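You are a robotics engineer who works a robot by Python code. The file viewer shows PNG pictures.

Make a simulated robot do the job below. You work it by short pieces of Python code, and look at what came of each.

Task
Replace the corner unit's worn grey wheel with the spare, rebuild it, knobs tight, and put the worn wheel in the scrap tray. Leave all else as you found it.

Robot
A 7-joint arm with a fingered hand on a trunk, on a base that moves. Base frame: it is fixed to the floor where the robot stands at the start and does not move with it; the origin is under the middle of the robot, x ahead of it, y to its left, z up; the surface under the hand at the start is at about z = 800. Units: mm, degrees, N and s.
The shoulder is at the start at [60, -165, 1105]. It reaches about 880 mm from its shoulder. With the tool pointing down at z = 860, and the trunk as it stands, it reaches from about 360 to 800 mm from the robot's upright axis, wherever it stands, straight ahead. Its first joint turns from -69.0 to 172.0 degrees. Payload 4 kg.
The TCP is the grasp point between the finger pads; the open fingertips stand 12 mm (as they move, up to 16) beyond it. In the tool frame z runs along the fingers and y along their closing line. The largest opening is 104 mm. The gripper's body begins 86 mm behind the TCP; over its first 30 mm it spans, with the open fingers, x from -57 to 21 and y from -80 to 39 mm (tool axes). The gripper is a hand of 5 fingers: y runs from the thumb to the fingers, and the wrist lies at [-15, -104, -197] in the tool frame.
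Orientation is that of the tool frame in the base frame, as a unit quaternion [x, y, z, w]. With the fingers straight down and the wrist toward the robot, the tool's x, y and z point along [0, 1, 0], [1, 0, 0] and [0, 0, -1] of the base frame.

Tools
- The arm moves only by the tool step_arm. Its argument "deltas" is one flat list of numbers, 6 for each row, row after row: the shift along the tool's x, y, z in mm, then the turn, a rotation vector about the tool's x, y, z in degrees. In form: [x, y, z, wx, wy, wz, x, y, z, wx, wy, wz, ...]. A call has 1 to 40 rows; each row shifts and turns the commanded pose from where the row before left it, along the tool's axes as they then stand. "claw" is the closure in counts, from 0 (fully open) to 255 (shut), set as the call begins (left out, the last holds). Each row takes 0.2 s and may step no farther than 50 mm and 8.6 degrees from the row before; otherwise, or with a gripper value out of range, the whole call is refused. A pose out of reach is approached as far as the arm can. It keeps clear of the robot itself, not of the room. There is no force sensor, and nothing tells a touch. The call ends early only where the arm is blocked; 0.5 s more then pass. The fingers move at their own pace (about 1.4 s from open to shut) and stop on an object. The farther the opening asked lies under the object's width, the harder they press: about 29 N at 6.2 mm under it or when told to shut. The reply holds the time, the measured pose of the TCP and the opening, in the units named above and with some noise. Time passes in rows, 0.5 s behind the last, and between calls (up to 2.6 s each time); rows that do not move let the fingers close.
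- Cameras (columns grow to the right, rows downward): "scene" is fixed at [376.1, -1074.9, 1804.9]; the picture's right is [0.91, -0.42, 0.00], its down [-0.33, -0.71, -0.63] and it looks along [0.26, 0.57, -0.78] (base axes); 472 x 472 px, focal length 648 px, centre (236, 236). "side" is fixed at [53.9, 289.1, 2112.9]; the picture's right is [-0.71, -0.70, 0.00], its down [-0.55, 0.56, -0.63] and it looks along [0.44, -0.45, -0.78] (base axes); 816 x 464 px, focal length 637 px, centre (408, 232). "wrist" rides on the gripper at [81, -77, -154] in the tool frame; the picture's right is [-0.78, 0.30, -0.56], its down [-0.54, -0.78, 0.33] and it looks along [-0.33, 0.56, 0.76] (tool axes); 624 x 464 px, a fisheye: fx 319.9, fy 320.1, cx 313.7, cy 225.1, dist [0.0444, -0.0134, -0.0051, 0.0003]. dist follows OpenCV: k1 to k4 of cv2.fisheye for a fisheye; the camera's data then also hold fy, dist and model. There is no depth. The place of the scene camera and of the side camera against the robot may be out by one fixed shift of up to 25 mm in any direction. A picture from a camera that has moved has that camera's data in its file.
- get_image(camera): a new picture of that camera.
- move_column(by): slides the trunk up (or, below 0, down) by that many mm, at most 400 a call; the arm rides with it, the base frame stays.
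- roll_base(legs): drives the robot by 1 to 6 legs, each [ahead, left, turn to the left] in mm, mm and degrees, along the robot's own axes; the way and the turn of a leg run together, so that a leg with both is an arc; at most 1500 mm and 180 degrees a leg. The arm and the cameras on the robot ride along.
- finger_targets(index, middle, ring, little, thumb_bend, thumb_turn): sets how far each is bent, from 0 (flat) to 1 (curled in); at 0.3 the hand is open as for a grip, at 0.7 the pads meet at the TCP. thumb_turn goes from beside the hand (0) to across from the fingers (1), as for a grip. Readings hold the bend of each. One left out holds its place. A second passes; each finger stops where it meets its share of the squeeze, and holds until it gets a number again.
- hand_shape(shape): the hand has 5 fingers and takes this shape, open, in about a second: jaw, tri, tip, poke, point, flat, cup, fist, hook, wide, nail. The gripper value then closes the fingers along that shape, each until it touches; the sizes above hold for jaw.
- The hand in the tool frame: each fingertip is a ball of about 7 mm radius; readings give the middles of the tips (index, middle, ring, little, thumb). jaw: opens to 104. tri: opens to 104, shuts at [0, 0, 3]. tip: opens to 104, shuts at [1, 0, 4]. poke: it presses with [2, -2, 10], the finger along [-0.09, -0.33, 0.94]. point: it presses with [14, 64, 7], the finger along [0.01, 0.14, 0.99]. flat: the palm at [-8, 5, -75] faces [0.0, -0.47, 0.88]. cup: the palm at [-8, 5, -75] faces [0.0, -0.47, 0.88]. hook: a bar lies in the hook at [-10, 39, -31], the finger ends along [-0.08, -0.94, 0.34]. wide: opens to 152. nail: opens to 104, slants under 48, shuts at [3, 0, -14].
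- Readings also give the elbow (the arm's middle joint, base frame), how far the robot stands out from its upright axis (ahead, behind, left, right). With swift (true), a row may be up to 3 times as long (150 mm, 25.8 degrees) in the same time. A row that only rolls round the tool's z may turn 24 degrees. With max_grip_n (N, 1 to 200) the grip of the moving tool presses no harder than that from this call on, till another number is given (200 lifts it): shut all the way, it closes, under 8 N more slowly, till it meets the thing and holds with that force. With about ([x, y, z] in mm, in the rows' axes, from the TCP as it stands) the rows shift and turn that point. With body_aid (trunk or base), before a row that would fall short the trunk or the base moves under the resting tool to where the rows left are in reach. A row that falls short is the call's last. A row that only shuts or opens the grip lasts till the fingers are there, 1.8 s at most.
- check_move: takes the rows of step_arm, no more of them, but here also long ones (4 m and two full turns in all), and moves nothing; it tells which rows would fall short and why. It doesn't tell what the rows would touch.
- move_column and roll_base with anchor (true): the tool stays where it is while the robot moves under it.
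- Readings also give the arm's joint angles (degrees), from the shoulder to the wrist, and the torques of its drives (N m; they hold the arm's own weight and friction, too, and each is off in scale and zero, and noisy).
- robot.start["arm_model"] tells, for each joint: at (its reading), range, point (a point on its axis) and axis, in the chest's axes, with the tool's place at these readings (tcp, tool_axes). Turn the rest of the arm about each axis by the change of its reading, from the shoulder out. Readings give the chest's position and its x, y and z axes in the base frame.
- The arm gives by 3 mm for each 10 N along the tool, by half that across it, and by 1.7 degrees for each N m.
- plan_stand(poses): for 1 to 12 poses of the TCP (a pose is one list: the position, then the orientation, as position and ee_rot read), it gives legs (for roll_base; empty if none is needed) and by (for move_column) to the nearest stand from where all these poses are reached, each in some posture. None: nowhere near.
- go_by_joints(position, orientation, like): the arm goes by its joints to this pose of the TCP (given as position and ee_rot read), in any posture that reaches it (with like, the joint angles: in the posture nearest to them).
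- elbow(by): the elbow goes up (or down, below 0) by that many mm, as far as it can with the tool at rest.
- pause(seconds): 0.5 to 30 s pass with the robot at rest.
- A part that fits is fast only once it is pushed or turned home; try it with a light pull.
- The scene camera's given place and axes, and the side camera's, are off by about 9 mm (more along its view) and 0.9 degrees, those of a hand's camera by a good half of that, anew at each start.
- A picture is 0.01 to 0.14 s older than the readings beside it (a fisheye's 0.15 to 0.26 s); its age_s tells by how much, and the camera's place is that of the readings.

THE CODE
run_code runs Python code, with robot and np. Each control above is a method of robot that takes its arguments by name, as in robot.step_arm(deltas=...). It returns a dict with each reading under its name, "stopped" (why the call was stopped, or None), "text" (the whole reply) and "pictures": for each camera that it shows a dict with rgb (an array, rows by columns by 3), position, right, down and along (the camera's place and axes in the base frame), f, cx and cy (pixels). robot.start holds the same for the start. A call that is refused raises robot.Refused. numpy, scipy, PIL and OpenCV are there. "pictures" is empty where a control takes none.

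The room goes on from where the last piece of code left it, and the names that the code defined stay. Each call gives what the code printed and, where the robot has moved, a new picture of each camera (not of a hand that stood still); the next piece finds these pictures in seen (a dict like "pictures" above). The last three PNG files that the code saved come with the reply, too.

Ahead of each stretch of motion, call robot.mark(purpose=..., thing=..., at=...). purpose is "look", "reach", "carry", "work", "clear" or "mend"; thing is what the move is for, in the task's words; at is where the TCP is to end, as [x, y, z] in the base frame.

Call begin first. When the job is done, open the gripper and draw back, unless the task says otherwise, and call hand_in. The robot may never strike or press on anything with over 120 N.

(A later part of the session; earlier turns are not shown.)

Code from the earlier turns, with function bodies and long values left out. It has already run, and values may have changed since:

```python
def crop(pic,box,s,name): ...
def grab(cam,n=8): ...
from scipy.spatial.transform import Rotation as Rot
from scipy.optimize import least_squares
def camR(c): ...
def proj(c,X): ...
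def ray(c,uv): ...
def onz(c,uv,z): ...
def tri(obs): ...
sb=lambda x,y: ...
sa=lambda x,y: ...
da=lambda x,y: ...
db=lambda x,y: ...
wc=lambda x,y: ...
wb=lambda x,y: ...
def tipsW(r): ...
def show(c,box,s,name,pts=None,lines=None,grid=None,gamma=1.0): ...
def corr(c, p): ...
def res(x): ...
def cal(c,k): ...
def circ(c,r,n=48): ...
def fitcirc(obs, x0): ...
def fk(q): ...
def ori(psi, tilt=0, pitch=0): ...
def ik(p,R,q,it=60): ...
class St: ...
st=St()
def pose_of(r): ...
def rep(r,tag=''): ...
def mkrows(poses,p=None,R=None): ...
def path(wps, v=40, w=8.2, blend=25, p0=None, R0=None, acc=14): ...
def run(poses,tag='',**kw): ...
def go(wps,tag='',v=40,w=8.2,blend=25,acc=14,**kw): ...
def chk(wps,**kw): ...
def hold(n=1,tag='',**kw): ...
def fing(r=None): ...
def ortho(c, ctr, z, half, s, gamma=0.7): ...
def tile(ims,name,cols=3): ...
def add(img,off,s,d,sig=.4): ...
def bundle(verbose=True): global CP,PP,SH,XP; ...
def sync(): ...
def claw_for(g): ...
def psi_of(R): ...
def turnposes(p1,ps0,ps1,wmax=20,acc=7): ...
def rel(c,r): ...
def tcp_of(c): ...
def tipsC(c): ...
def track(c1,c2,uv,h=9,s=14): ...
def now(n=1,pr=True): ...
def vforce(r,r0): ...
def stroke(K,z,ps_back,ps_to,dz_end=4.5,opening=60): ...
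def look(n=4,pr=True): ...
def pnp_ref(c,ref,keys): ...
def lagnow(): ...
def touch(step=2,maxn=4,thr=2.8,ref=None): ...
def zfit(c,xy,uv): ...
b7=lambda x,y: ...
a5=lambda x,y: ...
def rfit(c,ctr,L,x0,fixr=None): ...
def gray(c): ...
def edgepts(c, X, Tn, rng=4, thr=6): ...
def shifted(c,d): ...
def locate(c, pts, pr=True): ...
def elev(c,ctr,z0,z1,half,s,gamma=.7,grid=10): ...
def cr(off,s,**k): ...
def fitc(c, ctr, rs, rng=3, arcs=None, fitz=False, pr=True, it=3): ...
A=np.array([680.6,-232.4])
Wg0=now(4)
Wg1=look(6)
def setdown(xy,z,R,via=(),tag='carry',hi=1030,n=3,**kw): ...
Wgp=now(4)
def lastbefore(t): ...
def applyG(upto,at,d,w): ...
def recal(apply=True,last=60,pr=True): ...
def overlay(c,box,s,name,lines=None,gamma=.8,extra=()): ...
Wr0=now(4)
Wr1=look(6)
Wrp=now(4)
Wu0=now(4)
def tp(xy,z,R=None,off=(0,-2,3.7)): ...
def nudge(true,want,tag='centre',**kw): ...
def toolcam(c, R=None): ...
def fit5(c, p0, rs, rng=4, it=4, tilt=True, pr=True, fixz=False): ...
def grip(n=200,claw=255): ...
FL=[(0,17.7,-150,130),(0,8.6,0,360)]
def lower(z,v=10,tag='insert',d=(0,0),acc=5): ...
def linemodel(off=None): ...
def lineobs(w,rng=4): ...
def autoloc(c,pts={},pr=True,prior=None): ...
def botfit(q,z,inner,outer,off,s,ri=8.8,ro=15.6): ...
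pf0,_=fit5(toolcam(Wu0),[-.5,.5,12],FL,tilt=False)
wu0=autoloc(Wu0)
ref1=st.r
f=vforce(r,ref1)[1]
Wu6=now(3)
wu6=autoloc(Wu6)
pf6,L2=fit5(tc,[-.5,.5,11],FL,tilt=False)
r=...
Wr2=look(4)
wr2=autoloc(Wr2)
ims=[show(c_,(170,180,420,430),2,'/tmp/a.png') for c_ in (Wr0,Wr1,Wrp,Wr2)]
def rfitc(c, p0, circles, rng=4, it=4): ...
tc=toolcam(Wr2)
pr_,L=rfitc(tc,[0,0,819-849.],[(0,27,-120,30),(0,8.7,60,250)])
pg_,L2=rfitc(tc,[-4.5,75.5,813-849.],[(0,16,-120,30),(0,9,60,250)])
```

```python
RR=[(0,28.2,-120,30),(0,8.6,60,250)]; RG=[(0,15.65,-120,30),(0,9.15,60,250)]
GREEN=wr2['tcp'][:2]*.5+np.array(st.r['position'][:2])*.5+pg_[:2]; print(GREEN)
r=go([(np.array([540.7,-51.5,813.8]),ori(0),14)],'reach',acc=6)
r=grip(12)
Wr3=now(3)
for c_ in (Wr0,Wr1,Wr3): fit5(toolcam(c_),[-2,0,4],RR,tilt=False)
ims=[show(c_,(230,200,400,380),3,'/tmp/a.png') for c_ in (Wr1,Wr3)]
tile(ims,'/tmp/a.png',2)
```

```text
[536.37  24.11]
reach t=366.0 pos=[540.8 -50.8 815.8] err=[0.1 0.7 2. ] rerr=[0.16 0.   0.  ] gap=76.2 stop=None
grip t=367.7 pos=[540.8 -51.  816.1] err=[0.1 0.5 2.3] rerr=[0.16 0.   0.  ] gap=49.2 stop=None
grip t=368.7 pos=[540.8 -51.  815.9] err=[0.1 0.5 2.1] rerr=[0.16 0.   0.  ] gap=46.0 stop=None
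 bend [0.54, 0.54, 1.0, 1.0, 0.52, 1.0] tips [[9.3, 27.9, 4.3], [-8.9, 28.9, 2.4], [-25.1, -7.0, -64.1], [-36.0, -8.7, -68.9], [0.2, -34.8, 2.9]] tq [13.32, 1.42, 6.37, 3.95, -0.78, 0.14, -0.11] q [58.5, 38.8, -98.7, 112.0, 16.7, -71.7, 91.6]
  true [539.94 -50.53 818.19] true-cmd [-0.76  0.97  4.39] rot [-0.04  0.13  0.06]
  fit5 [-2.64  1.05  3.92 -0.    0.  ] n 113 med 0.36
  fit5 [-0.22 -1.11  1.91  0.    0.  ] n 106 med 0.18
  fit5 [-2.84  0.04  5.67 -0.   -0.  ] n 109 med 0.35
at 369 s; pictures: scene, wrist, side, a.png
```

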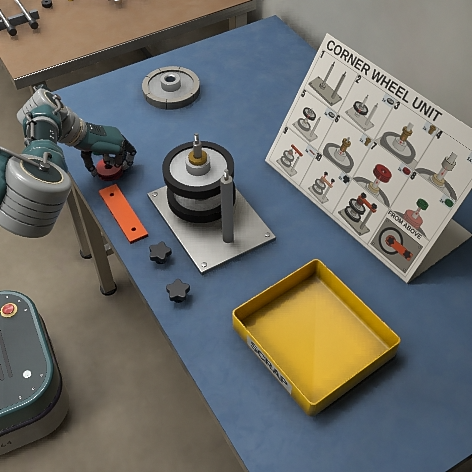

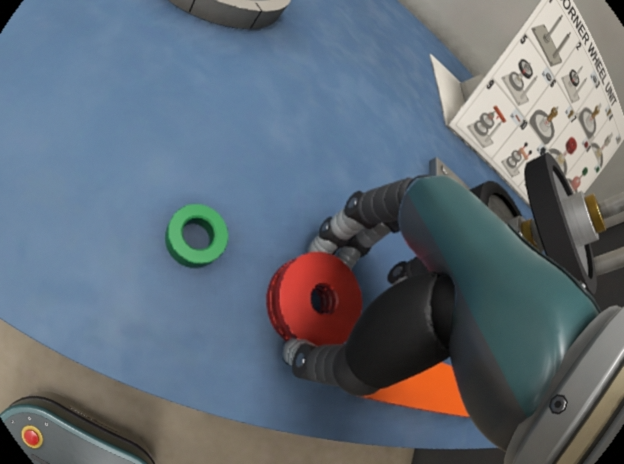

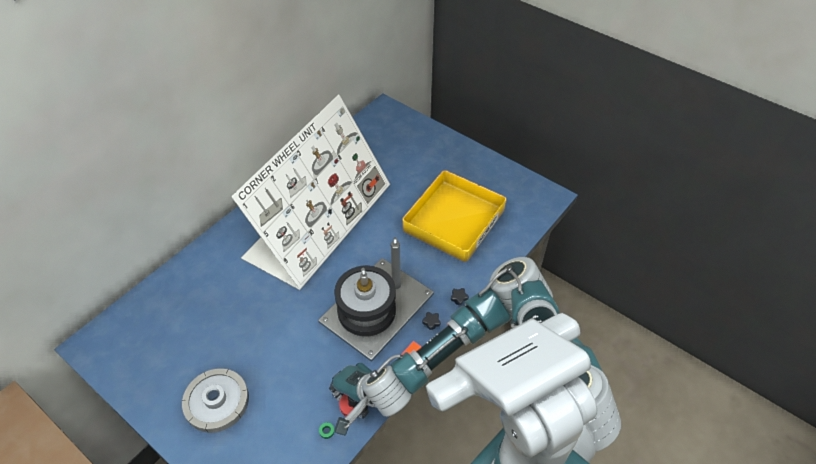

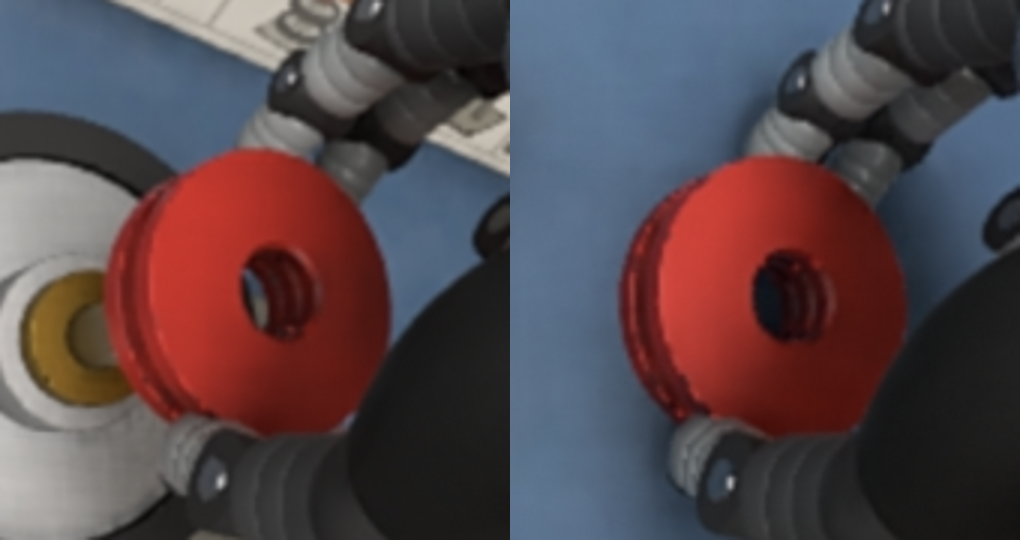

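```python
robot.mark(purpose='carry',thing='red pulley',at=[682,-232,963])
r=go([(np.array([540.7,-51.5,900]),ori(0),30),(np.array([610,-142,1036]),ori(0)),(np.array([682.5,-232,1040]),ori(0)),(np.array([682.5,-232,1025]),ori(0),12)],'carry',blend=22)
fing()
Wr4=look(4); wr4=autoloc(Wr4); tc=toolcam(Wr4)
RR2=[(0,28.2,-75,20),(0,28.2,60,125),(0,8.6,70,240)]
p4,L=fit5(tc,[-2,0,4],RR2,tilt=False,fixz=True)
wr0=autoloc(Wr0); p0_,L0=fit5(toolcam(Wr0),[-2,0,4],[(0,28.2,-75,20),(0,28.2,60,125)],tilt=False,fixz=True)
print('red at',wr4['tcp']+p4[:3],'was',wr0['tcp']+p0_[:3])
ims=[show(toolcam(Wr0),(230,200,400,380),4,'/tmp/a.png',lines=L0),show(tc,(230,200,400,380),4,'/tmp/a.png',lines=L)]
tile(ims,'/tmp/a.png',2)
```

```text
carry t=372.0 pos=[ 684.  -231.8 1026.4] err=[1.5 0.2 1.4] rerr=[0.16 0.   0.  ] gap=44.5 stop=None
 bend [0.54, 0.53, 1.0, 1.0, 0.51, 1.0] tips [[8.7, 26.6, 3.5], [-8.3, 29.3, 4.4], [-25.5, -3.6, -65.1], [-37.1, -5.3, -70.7], [-0.8, -34.8, 2.7]] tq [14.76, 1.95, 8.49, 1.49, -0.55, 0.59, -0.07] q [80.7, 58.1, -83.5, 100.2, 58.0, -62.9, 48.6]
  look read-cmd [1.4 0.3 1.5] cam-cmd [ 1.11 -0.58  3.49] rot [0.07 0.16 0.09]
  autoloc shift [-0.89  1.12 -0.18] tcp [ 682.72 -231.47 1028.31] sd [0.11 0.11 0.3 ] [(0, 36), (1, 5), (2, 13), (3, 36), (4, 21)] med 0.11
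  fit5 [-0.66 -2.54  1.78  0.   -0.  ] n 176 med 0.26
  autoloc shift [-1.17 -0.68  0.63] tcp [ 680.95 -232.48  963.75] sd [0.09 0.09 0.28] [(0, 36), (1, 5), (2, 10), (3, 36), (4, 13)] med 0.15
  fit5 [-2.44  0.42  4.   -0.    0.  ] n 104 med 0.35
red at [ 682.05 -234.   1030.09] was [ 678.5  -232.06  967.75]
at 373 s; pictures: scene, wrist, side, a.png
```

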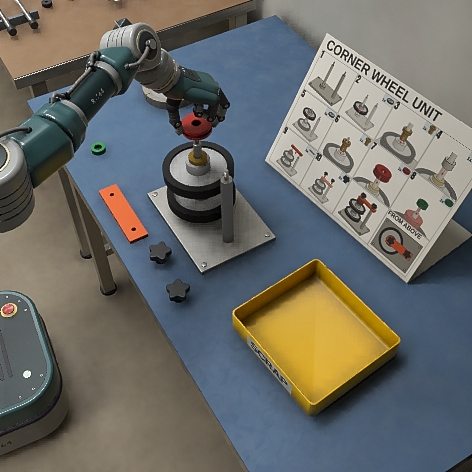

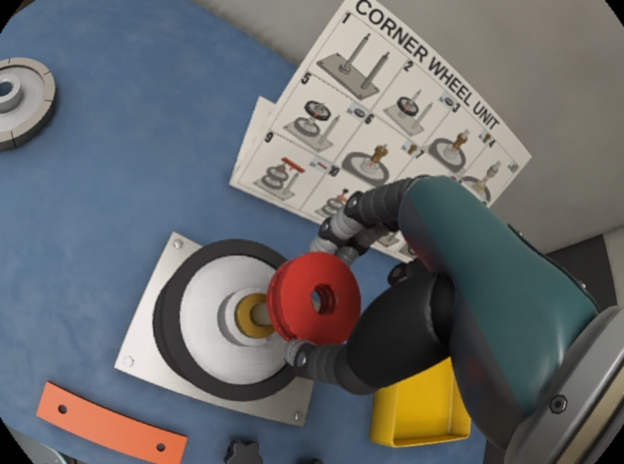

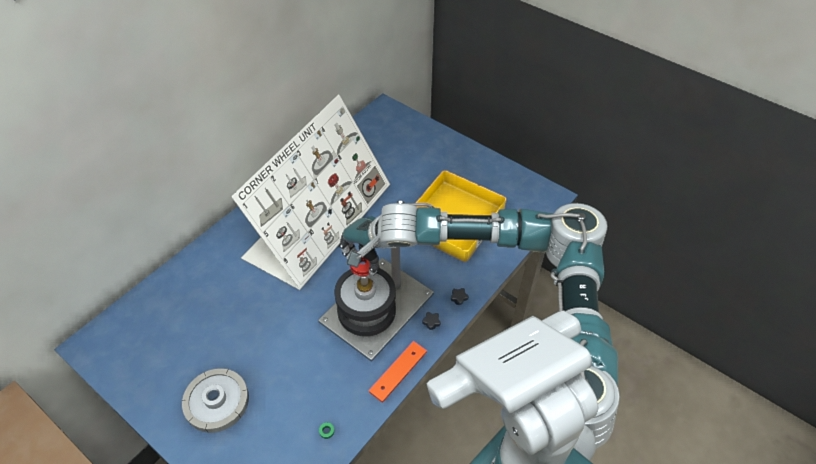

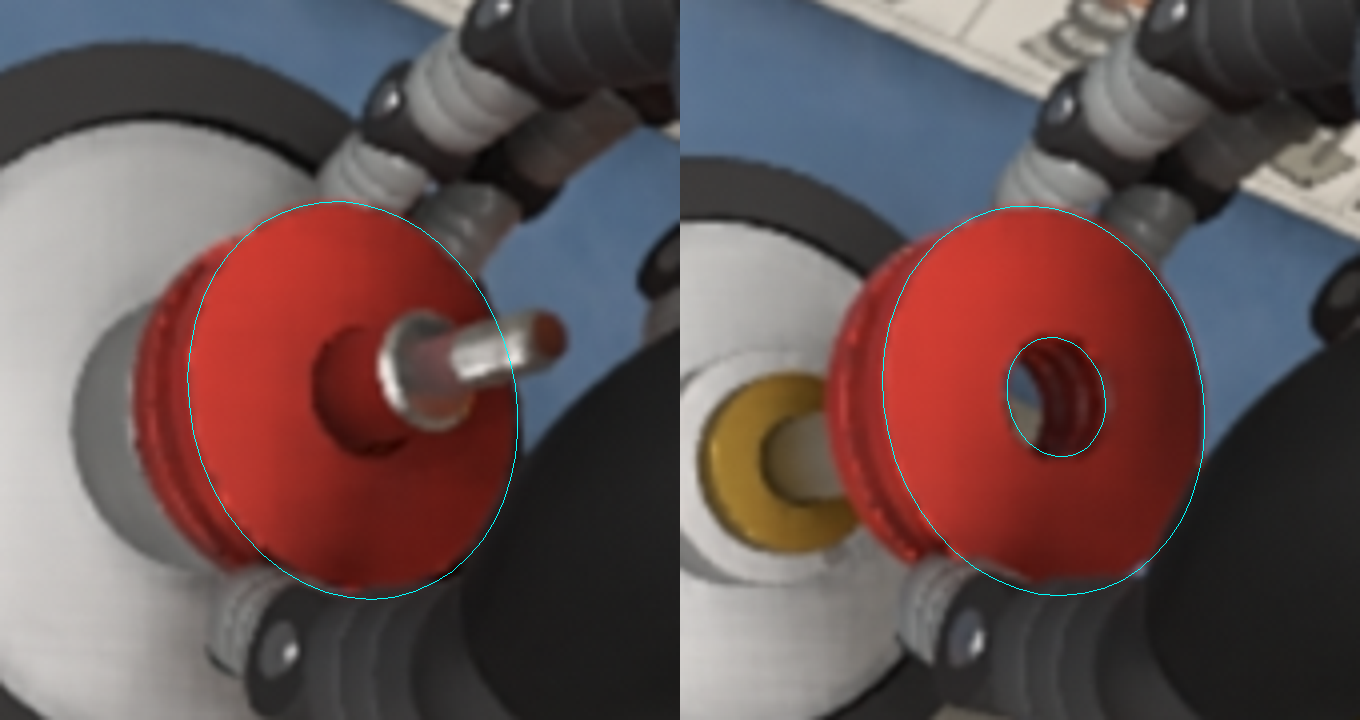

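```python
def fitg(c,p0,rs,free=(0,1,2),rng=3,it=4,pr=True,thr=6,fr=False,lean=(0,0)):
    # p: x,y,z,leanx,leany + radii ; 'free' indexes which of the 5 are fitted; fr: fit radii
    p=np.r_[p0,lean,[k[1] for k in rs]].astype(float); idx=list(free)+(list(range(5,5+len(rs))) if fr else [])
    def mk(q,j,U): return Rot.from_rotvec(np.radians([q[3],q[4],0])).apply(U*q[5+j]+[0,0,rs[j][0]])+q[:3]
    for k in range(it):
        E=[]
        for j,(z,r_,*ar) in enumerate(rs):
            a=ar or(0,360); t=np.radians(np.linspace(*a,max(12,int(abs(a[1]-a[0])/4)))); U=np.c_[np.cos(t),np.sin(t),0*t]; Tn=np.c_[-np.sin(t),np.cos(t),0*t]
            uv,n,ok=edgepts(c,mk(p,j,U),Tn,rng if k<2 else 1.5,thr)
            if ok.sum(): E.append((j,U[ok],uv[ok],n[ok]))
        def f(v):
            q=p.copy(); q[idx]=v
            return np.concatenate([((proj(c,mk(q,j,U))-uv)*n).sum(1) for j,U,uv,n in E])
        s=least_squares(f,p[idx],loss='soft_l1',f_scale=.3); p[idx]=s.x
    if pr: print('  fitg',p[:5],p[5:] if fr else '','n',[len(e[1]) for e in E],'med',np.median(np.abs(s.fun)).round(2))
    Ls=[]
    for j,(z,r_,*ar) in enumerate(rs):
        t=np.radians(np.linspace(*(ar or(0,360)),60)); Ls.append(mk(p,j,np.c_[np.cos(t),np.sin(t),0*t]))
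    return p,Ls
RRa=[(0,28,-75,20),(0,28,95,165),(-18,28,105,160),(0,8.6,70,240)]
q2,La=fitg(toolcam(Wr2),[-1.7,0,-30],RRa,free=(0,1),fr=True)
RRb=[(k[0],q2[5+j])+k[2:] for j,k in enumerate(RRa)]
q3,Lb=fitg(toolcam(Wr3),[-1.7,0,3],RRb,free=(0,1,2))
q4,Lc=fitg(toolcam(Wr4),[-1.7,0,3],RRb,free=(0,1,2))
q4,Lc=fitg(toolcam(Wr4),[-1.7,0,3],RRb,free=(0,1,2,3,4))
q1,Ld=fitg(toolcam(Wr1),[-1.7,0,3],RRb,free=(0,1,2,3,4))
q0,Le=fitg(toolcam(Wr0),[-1.7,0,3],RRb[:3],free=(0,1,2))
ims=[show(toolcam(c_),(230,230,380,370),4,'/tmp/a.png',lines=L_) for c_,L_ in((Wr2,La),(Wr3,Lb),(Wr4,Lc),(Wr1,Ld),(Wr0,Le))]
tile(ims,'/tmp/a.png',3)
```

```text
fitg [ -1.75   0.08 -30.     0.     0.  ] [28.25 27.76 26.94  8.6 ] n [23, 17, 13, 42] med 0.13
  fitg [-2.39 -0.48  4.79  0.    0.  ]  n [23, 17, 13, 33] med 0.41
  fitg [-1.58 -1.54  3.19  0.    0.  ]  n [23, 17, 13, 39] med 0.3
  fitg [-1.44 -1.7   2.77  1.23 -1.44]  n [23, 16, 13, 39] med 0.22
  fitg [-1.8   0.59  5.05  0.88  1.58]  n [23, 16, 13, 34] med 0.17
  fitg [-2.24  0.61  3.52  0.    0.  ]  n [19, 16, 13] med 0.2
at 373 s; pictures: a.png
```

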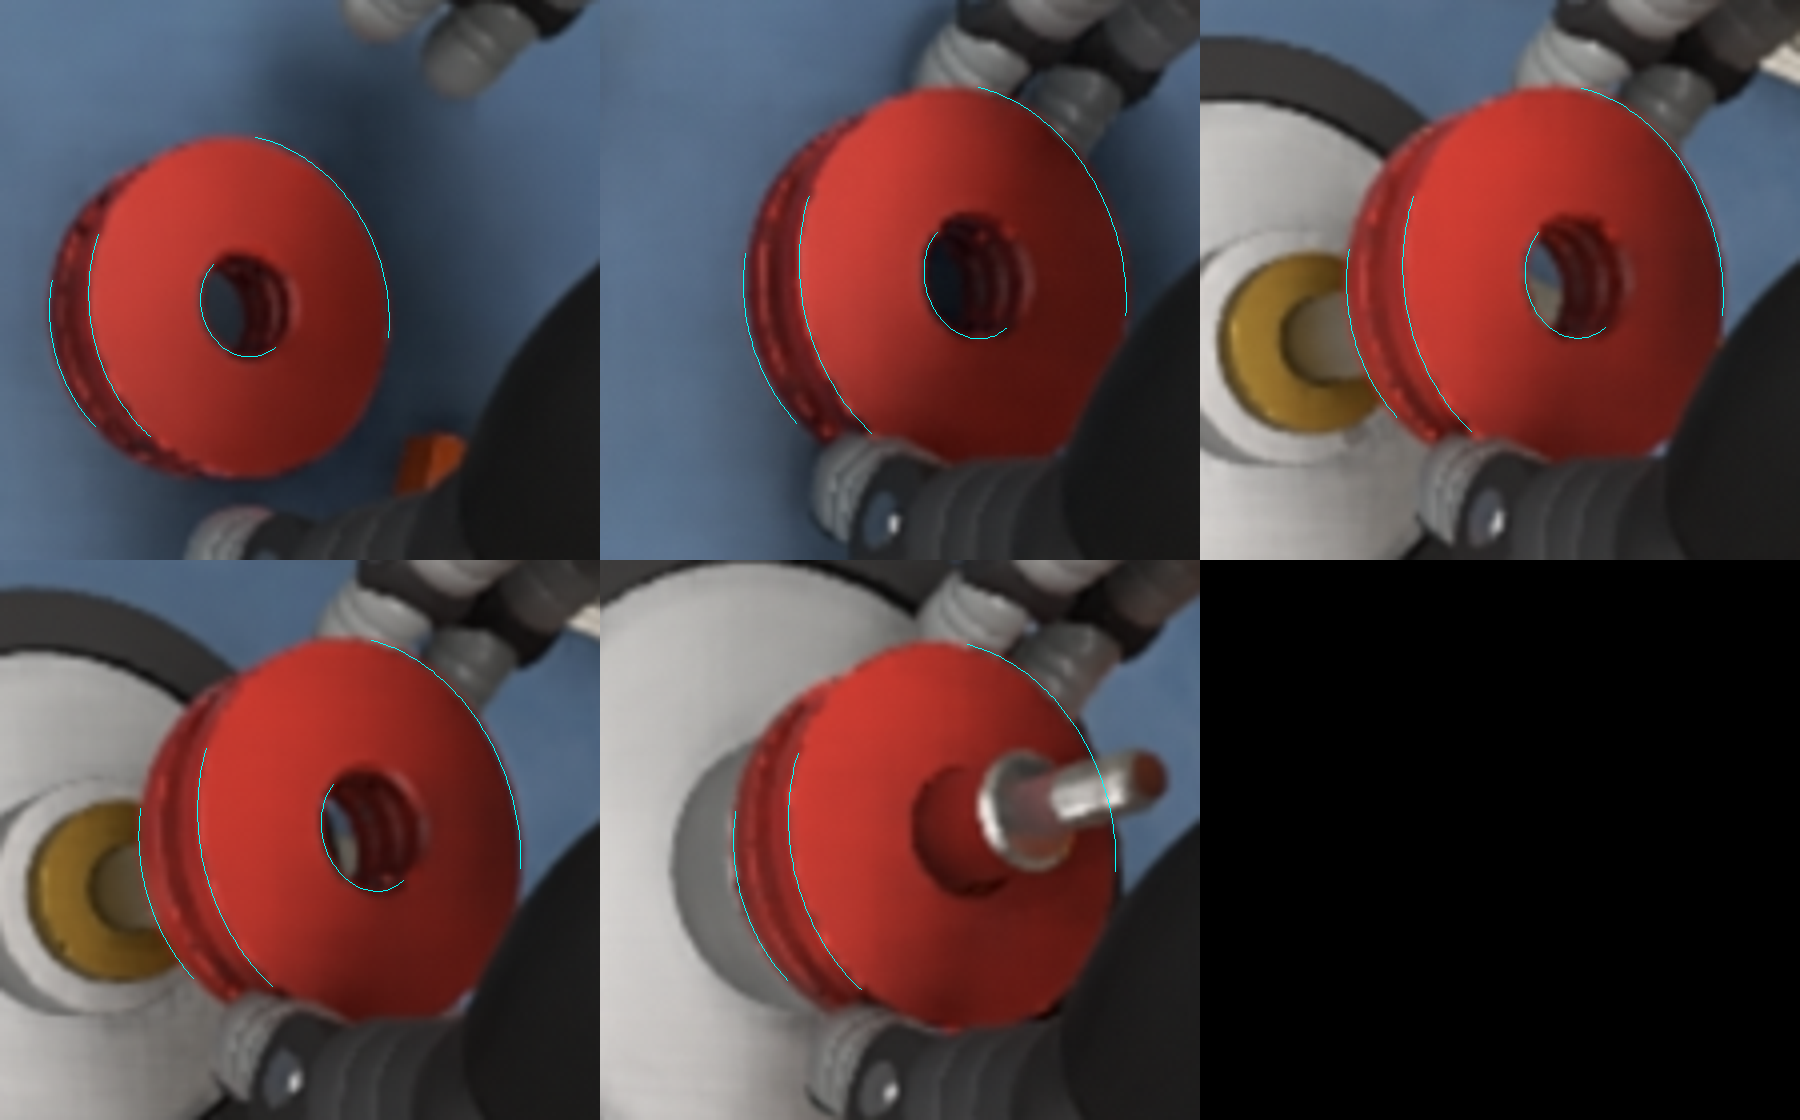

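```python
ref0=st.r
lower(999.5,v=10,d=(-0.5,0.4))
Wr5=look(4); wr5=autoloc(Wr5); tc=toolcam(Wr5)
q5,Lc=fitg(tc,[-1.5,-1.5,3],RRb,free=(0,1,2))
print('red at',wr5['tcp']+q5[:3],'force',vforce(st.r,ref0)[1])
show(wr5,(230,230,380,370),6,'/tmp/a.png',lines=[circ([*A,1003.5],4),circ([*A,982],7.75),circ([*A,948],17.7)])
```

```text
insert t=373.7 pos=[ 683.  -231.7 1002.2] err=[ 1.  -0.1  2.7] rerr=[ 0.16  0.   -0.  ] gap=44.5 stop=None
   f [ 0.02 -0.17 -0.91]
  look read-cmd [ 0.9 -0.1  2.8] cam-cmd [-1.38  0.63  5.04] rot [0.05 0.07 0.07]
  autoloc shift [ 0.56  0.65 -1.77] tcp [ 681.18 -230.32 1002.77] sd [0.11 0.1  0.33] [(0, 36), (1, 5), (2, 5), (3, 34), (4, 20)] med 0.09
  fitg [-1.73 -0.58  3.48  0.    0.  ]  n [23, 17, 12, 40] med 0.37
red at [ 679.45 -230.9  1006.25] force [ 0.02 -0.3  -0.32]
at 374 s; pictures: scene, wrist, side, a.png
```

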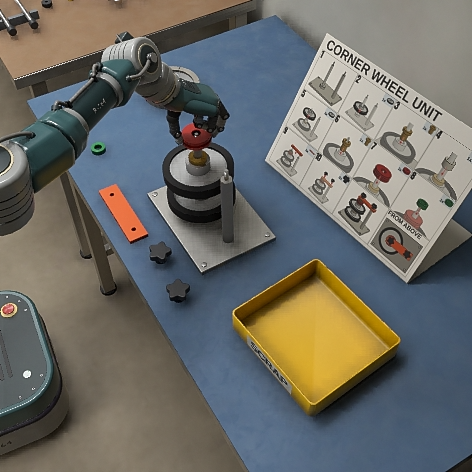

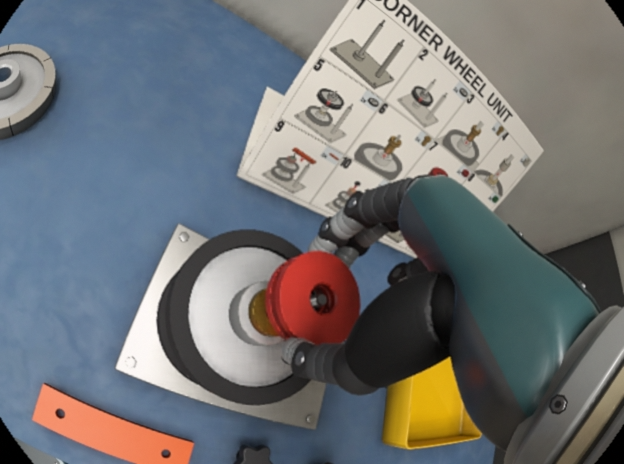

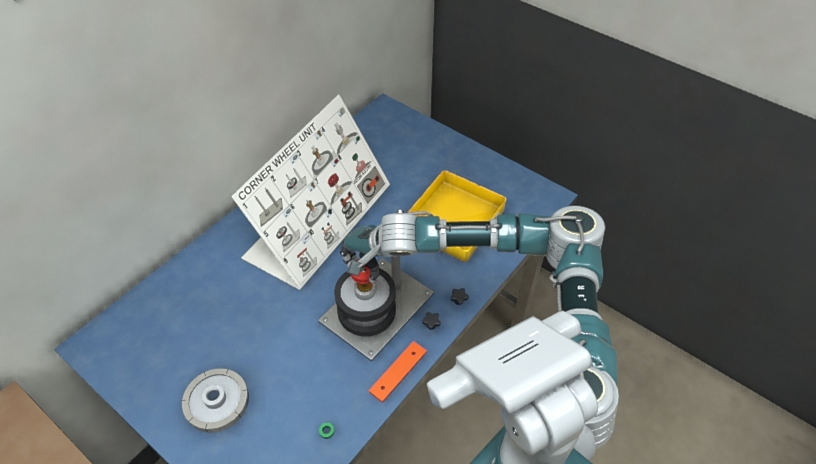

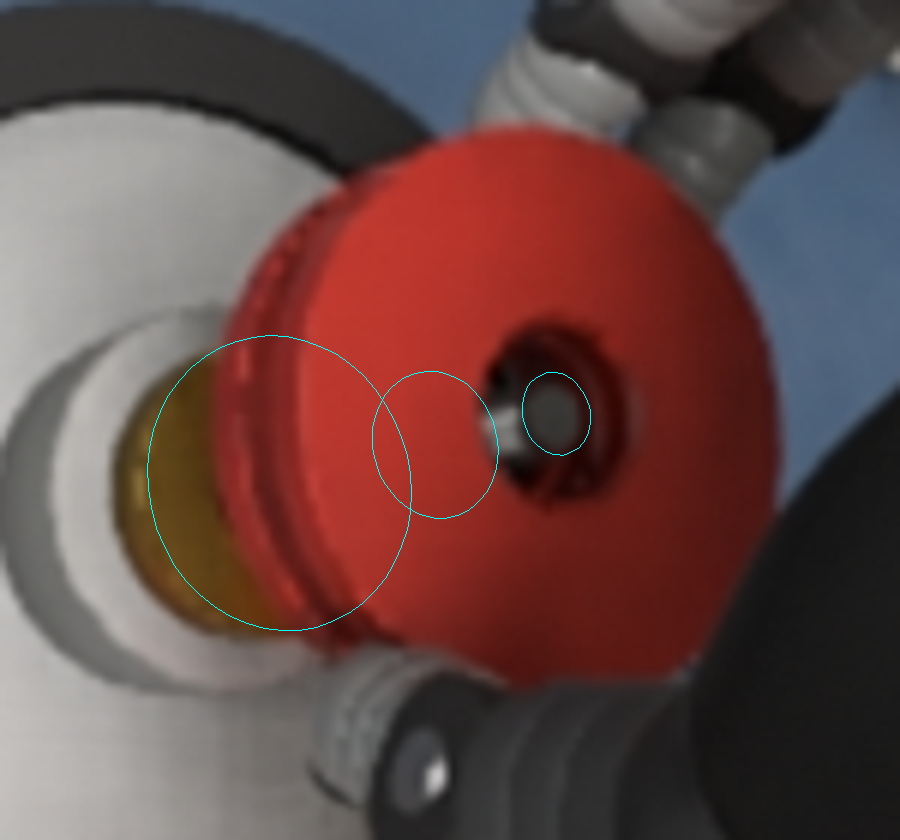

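```python
sp=onz(wr5,np.array([230+548/6,230+416/6]),1003.5); sp=np.ravel(sp); print(sp)
d=np.clip(sp[:2]-(wr5['tcp']+q5[:3])[:2],-1,1)*.8; print(d)
ref1=st.r
for z,dd in ((993.5,d),(987.5,0*d)):
    r=go([(np.r_[st.p[:2]+dd,z],st.R,3)],'insert',acc=5); f=vforce(r,ref1)[1]; print('  f',f)
    if f[2]<-3.5: break
Wr6=now(4); wr6=autoloc(Wr6); tc=toolcam(Wr6)
q6,Lc=fitg(tc,[-1.5,-1,3],RRb[:3],free=(0,1,2))
print('red at',wr6['tcp']+q6[:3])
show(wr6,(230,230,380,370),6,'/tmp/a.png',lines=[circ([*A,1003.5],4),circ([*A,982],7.75)])
```

```text
[ 679.9  -231.59 1003.5 ]
[ 0.36 -0.55]
insert t=375.5 pos=[ 681.6 -231.5  994.5] err=[-0.76  0.65  1.  ] rerr=[ 0.16  0.   -0.  ] gap=45.0 stop=None
  f [-1.13 -0.07  0.99]
insert t=376.4 pos=[ 682.6 -232.3  990.3] err=[ 0.24 -0.15  2.8 ] rerr=[ 0.16  0.   -0.  ] gap=45.1 stop=None
  f [ 2.17 -0.28 -1.1 ]
  true [ 682.2  -231.74  990.31] true-cmd [-0.16  0.41  2.81] rot [0.11 0.1  0.12]
  autoloc shift [-1.2   0.59  1.91] tcp [ 681.   -231.15  992.21] sd [0.1  0.1  0.29] [(0, 36), (1, 5), (2, 12), (3, 36), (4, 18)] med 0.14
  fitg [-1.81 -1.12  3.58  0.    0.  ]  n [23, 16, 12] med 0.26
red at [ 679.19 -232.27  995.79]
at 376 s; pictures: scene, wrist, side, a.png
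```

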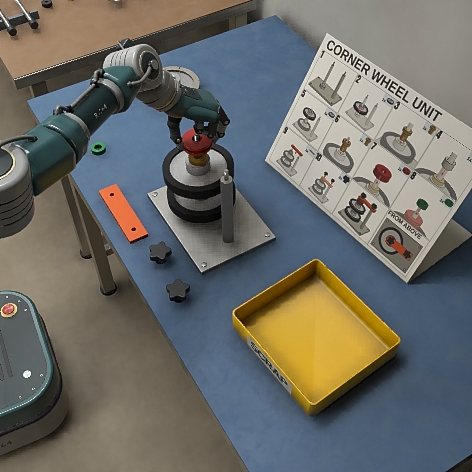

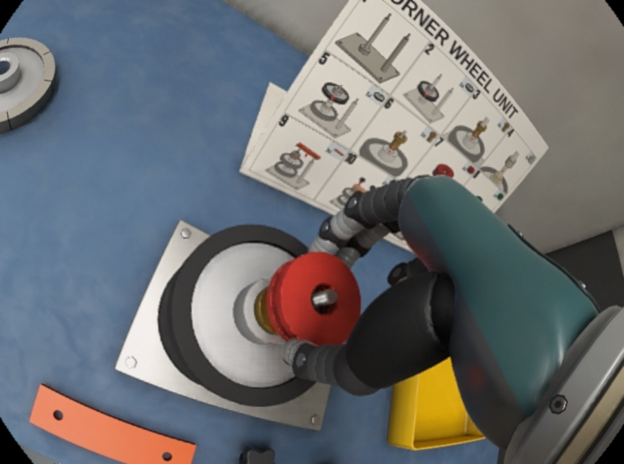

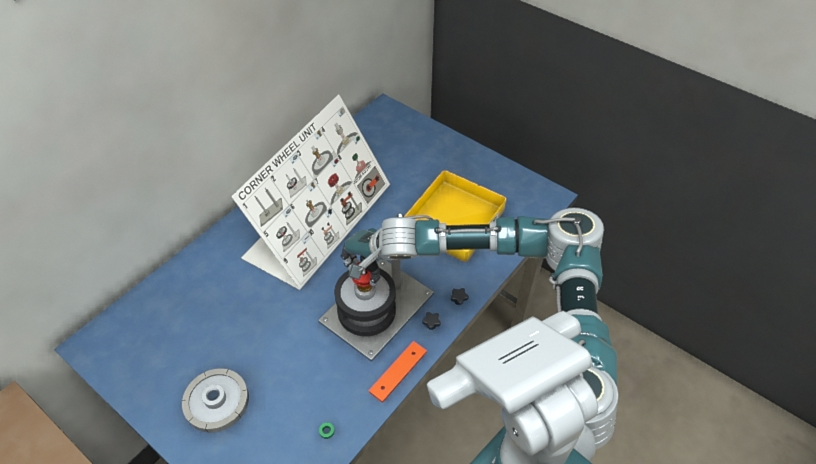

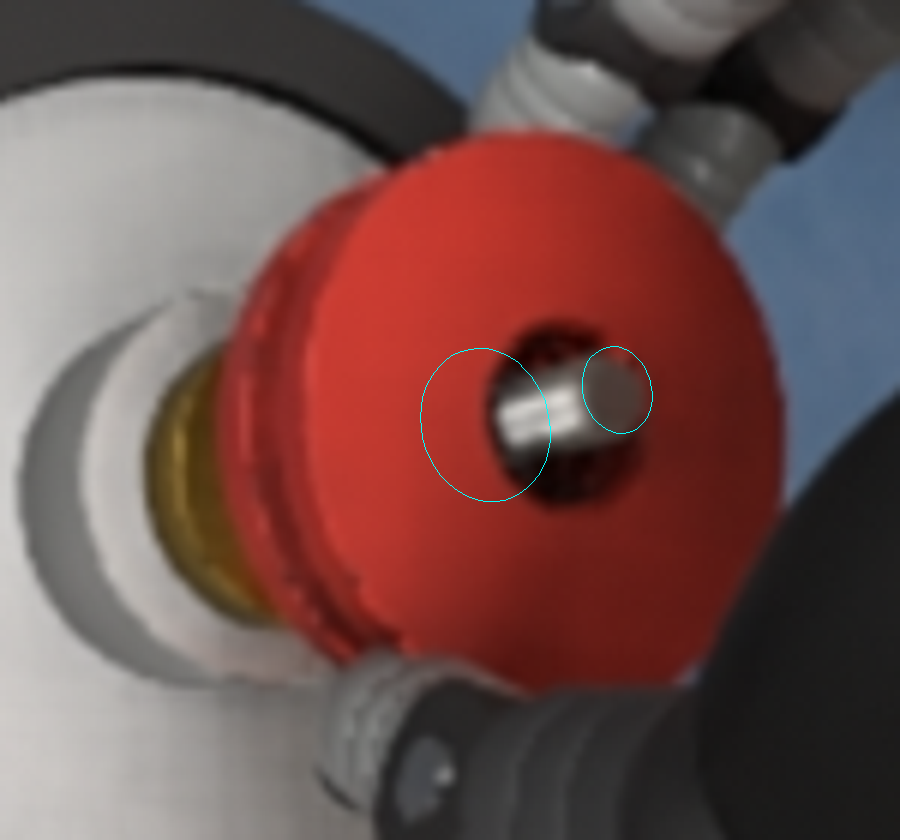

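```python
r=go([(np.r_[st.p[:2],963],st.R,9)],'insert',acc=5); f=vforce(r,ref1)[1]; print('  f',f)
if f[2]>-3.5: print(touch(1.5,3,thr=2.2))
Wr7=now(4); wr7=autoloc(Wr7); tc=toolcam(Wr7)
q7,Lc=fitg(tc,[-1.5,-1,3],RRb[:3],free=(0,1,2))
print('red at',wr7['tcp']+q7[:3],'was',wr0['tcp']+q0[:3])
ims=[show(c_,(220,220,400,380),4,'/tmp/a.png') for c_ in (Wr0,Wr7)]
tile(ims,'/tmp/a.png')
```

```text
insert t=377.6 pos=[ 683.1 -231.4  964.1] err=[0.74 0.75 1.1 ] rerr=[ 0.16  0.   -0.  ] gap=44.9 stop=None
  f [ 1.15 -0.   -0.83]
touch t=377.9 pos=[ 683.4 -230.8  962.8] err=[1.04 1.35 1.3 ] rerr=[ 0.16  0.   -0.  ] gap=44.9 stop=None
   f [-0.05 -0.9   0.14]
touch t=378.4 pos=[ 683.3 -231.   961.8] err=[0.94 1.15 1.8 ] rerr=[ 0.08 -0.08 -0.  ] gap=44.9 stop=None
   f [-1.14 -0.4  -1.43]
touch t=378.9 pos=[ 683.  -230.1  960.4] err=[0.64 2.05 1.9 ] rerr=[ 0.16  0.   -0.  ] gap=44.9 stop=None
   f [ 0.01  0.11 -1.81]
False
  true [ 683.41 -230.87  961.94] true-cmd [1.05 1.28 3.44] rot [-0.01  0.06  0.11]
  autoloc shift [-2.34  0.2   1.07] tcp [ 681.07 -230.67  963.01] sd [0.09 0.09 0.29] [(0, 36), (1, 5), (2, 7), (3, 36), (4, 13)] med 0.12
  fitg [-1.47 -1.52  3.78  0.    0.  ]  n [20, 17, 13] med 0.21
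red at [ 679.6  -232.19  966.79] was [ 678.71 -231.87  967.27]
at 379 s; pictures: scene, wrist, side, a.png
```

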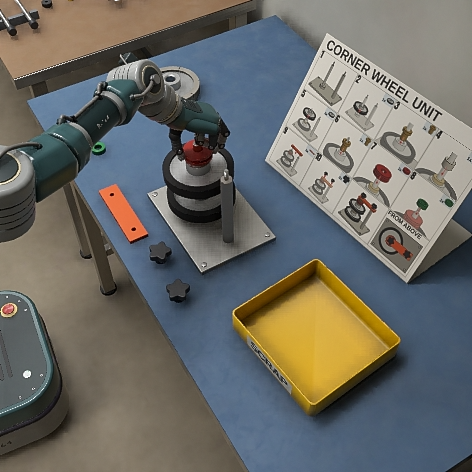

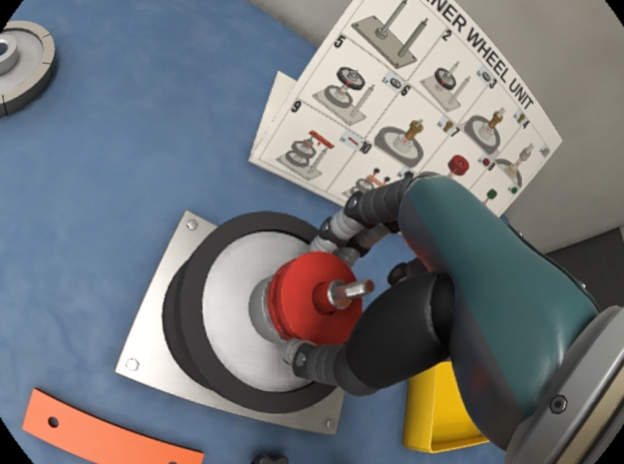

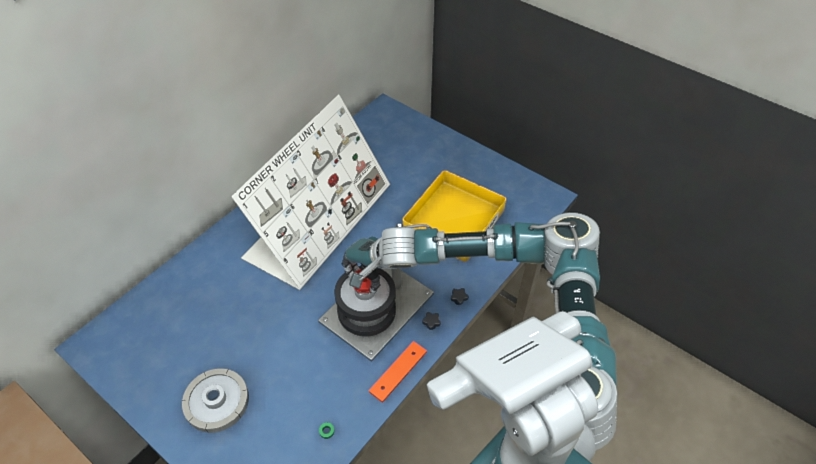

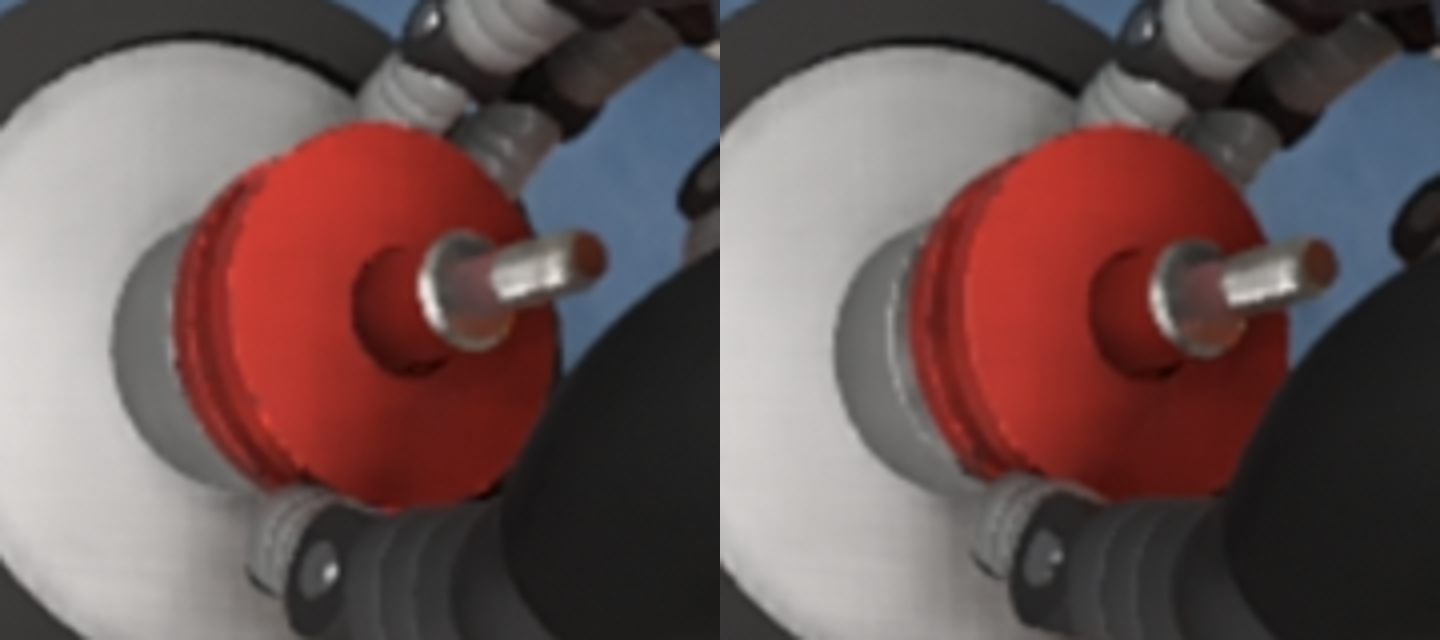

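```python
robot.mark(purpose='clear',thing='red pulley',at=[682,-232,1030])
r=run([(st.p+[0,0,1],st.R),(st.p+[0,0,2],st.R)],'open',claw=claw_for(70)); fing()
r=go([(np.r_[st.p[:2],1042],ori(0),30),(np.array([620,-122,1030]),ori(0))],'rise',blend=22) if False else None
robot.mark(purpose='reach',thing='green spacer',at=[536.5,24,813])
ps_=path([(np.r_[st.p[:2],1042],ori(0),30),(np.array([610,-104,1020]),ori(0)),(np.array([537,24,900]),ori(0)),(np.array([537,24,842]),ori(0),20)],blend=22)
r=run(ps_,'reach')
Wg2=look(4); tc=toolcam(Wg2)
RGa=[(0,15.65,-120,40),(0,15.65,90,200),(0,9.15,60,250)]
g2,La=fitg(tc,[-1,0,813-(st.t[2]+st.r['position'][2])/2],RGa,free=(0,1),fr=True)
g2b,La=fitg(tc,g2[:3],RGa,free=(0,1,2))
for n_,c_ in [('Wg0',Wg0),('Wg1',Wg1),('Wgp',Wgp)]:
    p_,R_=tcp_of(c_); print(n_,p_,psi_of(R_), c_.get('r',{}).get('finger_gap'), c_.get('r',{}).get('fingertips'))
ims=[show(c_,(230,200,400,400),3,'/tmp/a.png') for c_ in (Wg0,Wg1,Wgp)]+[show(tc,(230,200,400,400),3,'/tmp/a.png',lines=La)]
tile(ims,'/tmp/a.png',4)
```

```text
open t=379.8 pos=[ 683.8 -231.1  961.2] err=[1.44 1.05 0.7 ] rerr=[ 0.16  0.   -0.  ] gap=56.3 stop=None
 bend [0.49, 0.49, 1.0, 1.0, 0.48, 1.0] tips [[8.5, 33.6, 4.7], [-8.9, 33.8, 4.5], [-25.0, -4.5, -64.7], [-36.7, -5.7, -69.8], [-0.2, -39.3, 3.1]] tq [15.3, 3.08, 8.07, 1.32, -0.38, 0.47, -0.1] q [75.0, 57.0, -86.6, 98.1, 51.7, -56.2, 52.3]
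reach t=383.5 pos=[535.8  24.1 842.9] err=[-1.2  0.1  0.9] rerr=[0.16 0.   0.  ] gap=69.6 stop=None
  look read-cmd [-1.2  0.2  1.4] cam-cmd [-0.27 -0.    1.81] rot [0.09 0.13 0.12]
  fitg [  0.65   0.69 -30.6    0.     0.  ] [16.31 15.56  8.62] n [40, 27, 47] med 0.19
  fitg [  0.19   1.35 -28.31   0.     0.  ]  n [40, 27, 43] med 0.19
Wg0 [ 680.97 -232.05  980.09] -0.3673812228487484 24.3 [[8.9, 17.7, 4.4], [-9.0, 18.3, 3.1], [-24.8, -7.2, -58.0], [-36.2, -7.6, -64.3], [0.3, -22.8, 2.9]]
Wg1 [ 680.54 -233.95 1026.33] -0.16346701041970044 23.7 [[8.9, 17.7, 4.4], [-8.8, 17.7, 4.1], [-24.8, -5.2, -64.5], [-37.0, -5.9, -70.9], [0.3, -22.8, 2.9]]
Wgp [537.22  23.82 814.68] -0.2978850121341726 54.3 [[8.1, 34.0, 3.6], [-8.2, 33.4, 4.7], [-25.0, -7.3, -56.0], [-37.4, -8.2, -61.6], [0.8, -35.4, 2.8]]
at 384 s; pictures: scene, wrist, side
```

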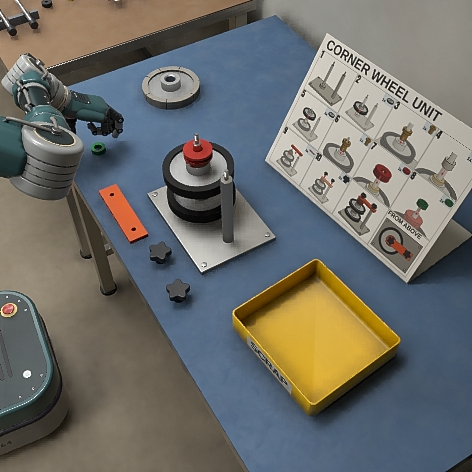

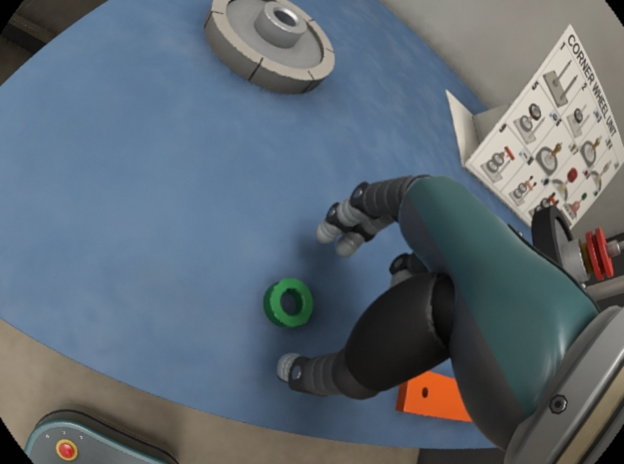

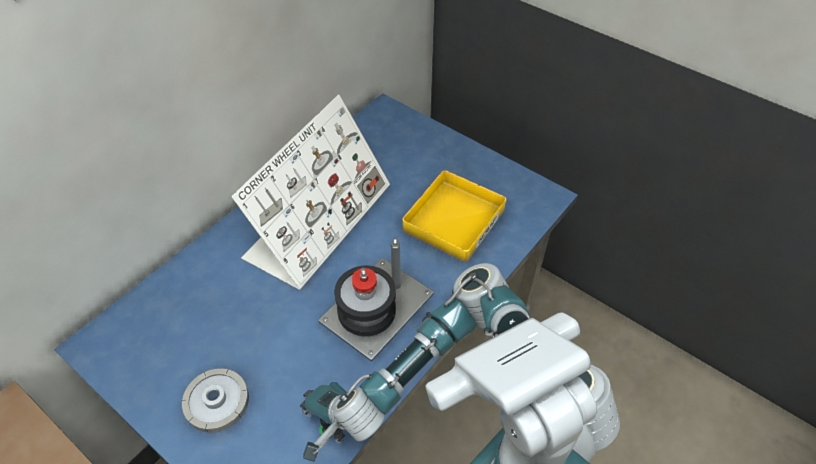

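```python
r=go([(np.r_[st.p[:2]+[1.5,0.8],812.3],ori(0),14)],'reach',acc=6,claw=claw_for(54))
c=now(1)
r=grip(10)
Wg3=now(3)
for c_ in (Wg0,Wg1,Wg3): fitg(toolcam(c_),[-1.5,0,0],RGa[:2],free=(0,1,2))
ims=[show(c_,(250,220,390,380),3.5,'/tmp/x.png') for c_ in (Wg0,Wg1,Wgp,Wg3)]
tile(ims,'/tmp/a.png',4)
```

```text
reach t=385.1 pos=[539.4  24.3 813.8] err=[ 0.9 -0.5  1.5] rerr=[0.16 0.   0.  ] gap=53.1 stop=None
  true [539.    25.15 816.08] true-cmd [0.5  0.35 3.78] rot [-0.06  0.15  0.08]
grip t=387.0 pos=[539.5  24.3 814.2] err=[ 1.  -0.5  1.9] rerr=[0.16 0.   0.  ] gap=25.6 stop=None
grip t=388.4 pos=[539.8  24.4 813.7] err=[ 1.3 -0.4  1.4] rerr=[ 0.08 -0.08  0.  ] gap=24.3 stop=None
 bend [0.62, 0.62, 1.0, 1.0, 0.59, 1.0] tips [[8.9, 16.8, 4.0], [-9.4, 17.7, 4.2], [-25.5, -4.6, -64.7], [-37.3, -5.8, -70.1], [-0.3, -21.8, 2.3]] tq [13.15, 0.86, 5.19, 2.83, -0.39, -0.07, -0.13] q [60.4, 26.0, -101.3, 106.3, 18.4, -77.2, 96.5]
  true [539.43  25.23 815.95] true-cmd [0.93 0.43 3.65] rot [0.   0.04 0.09]
  fitg [-3.83  2.43  3.57  0.    0.  ]  n [34, 22] med 0.39
  fitg [-2.05  1.45  0.85  0.    0.  ]  n [36, 20] med 0.18
  fitg [-2.39  1.27  1.26  0.    0.  ]  n [25, 24] med 0.23
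at 388 s; pictures: scene, wrist, side, x.png, a.png
```

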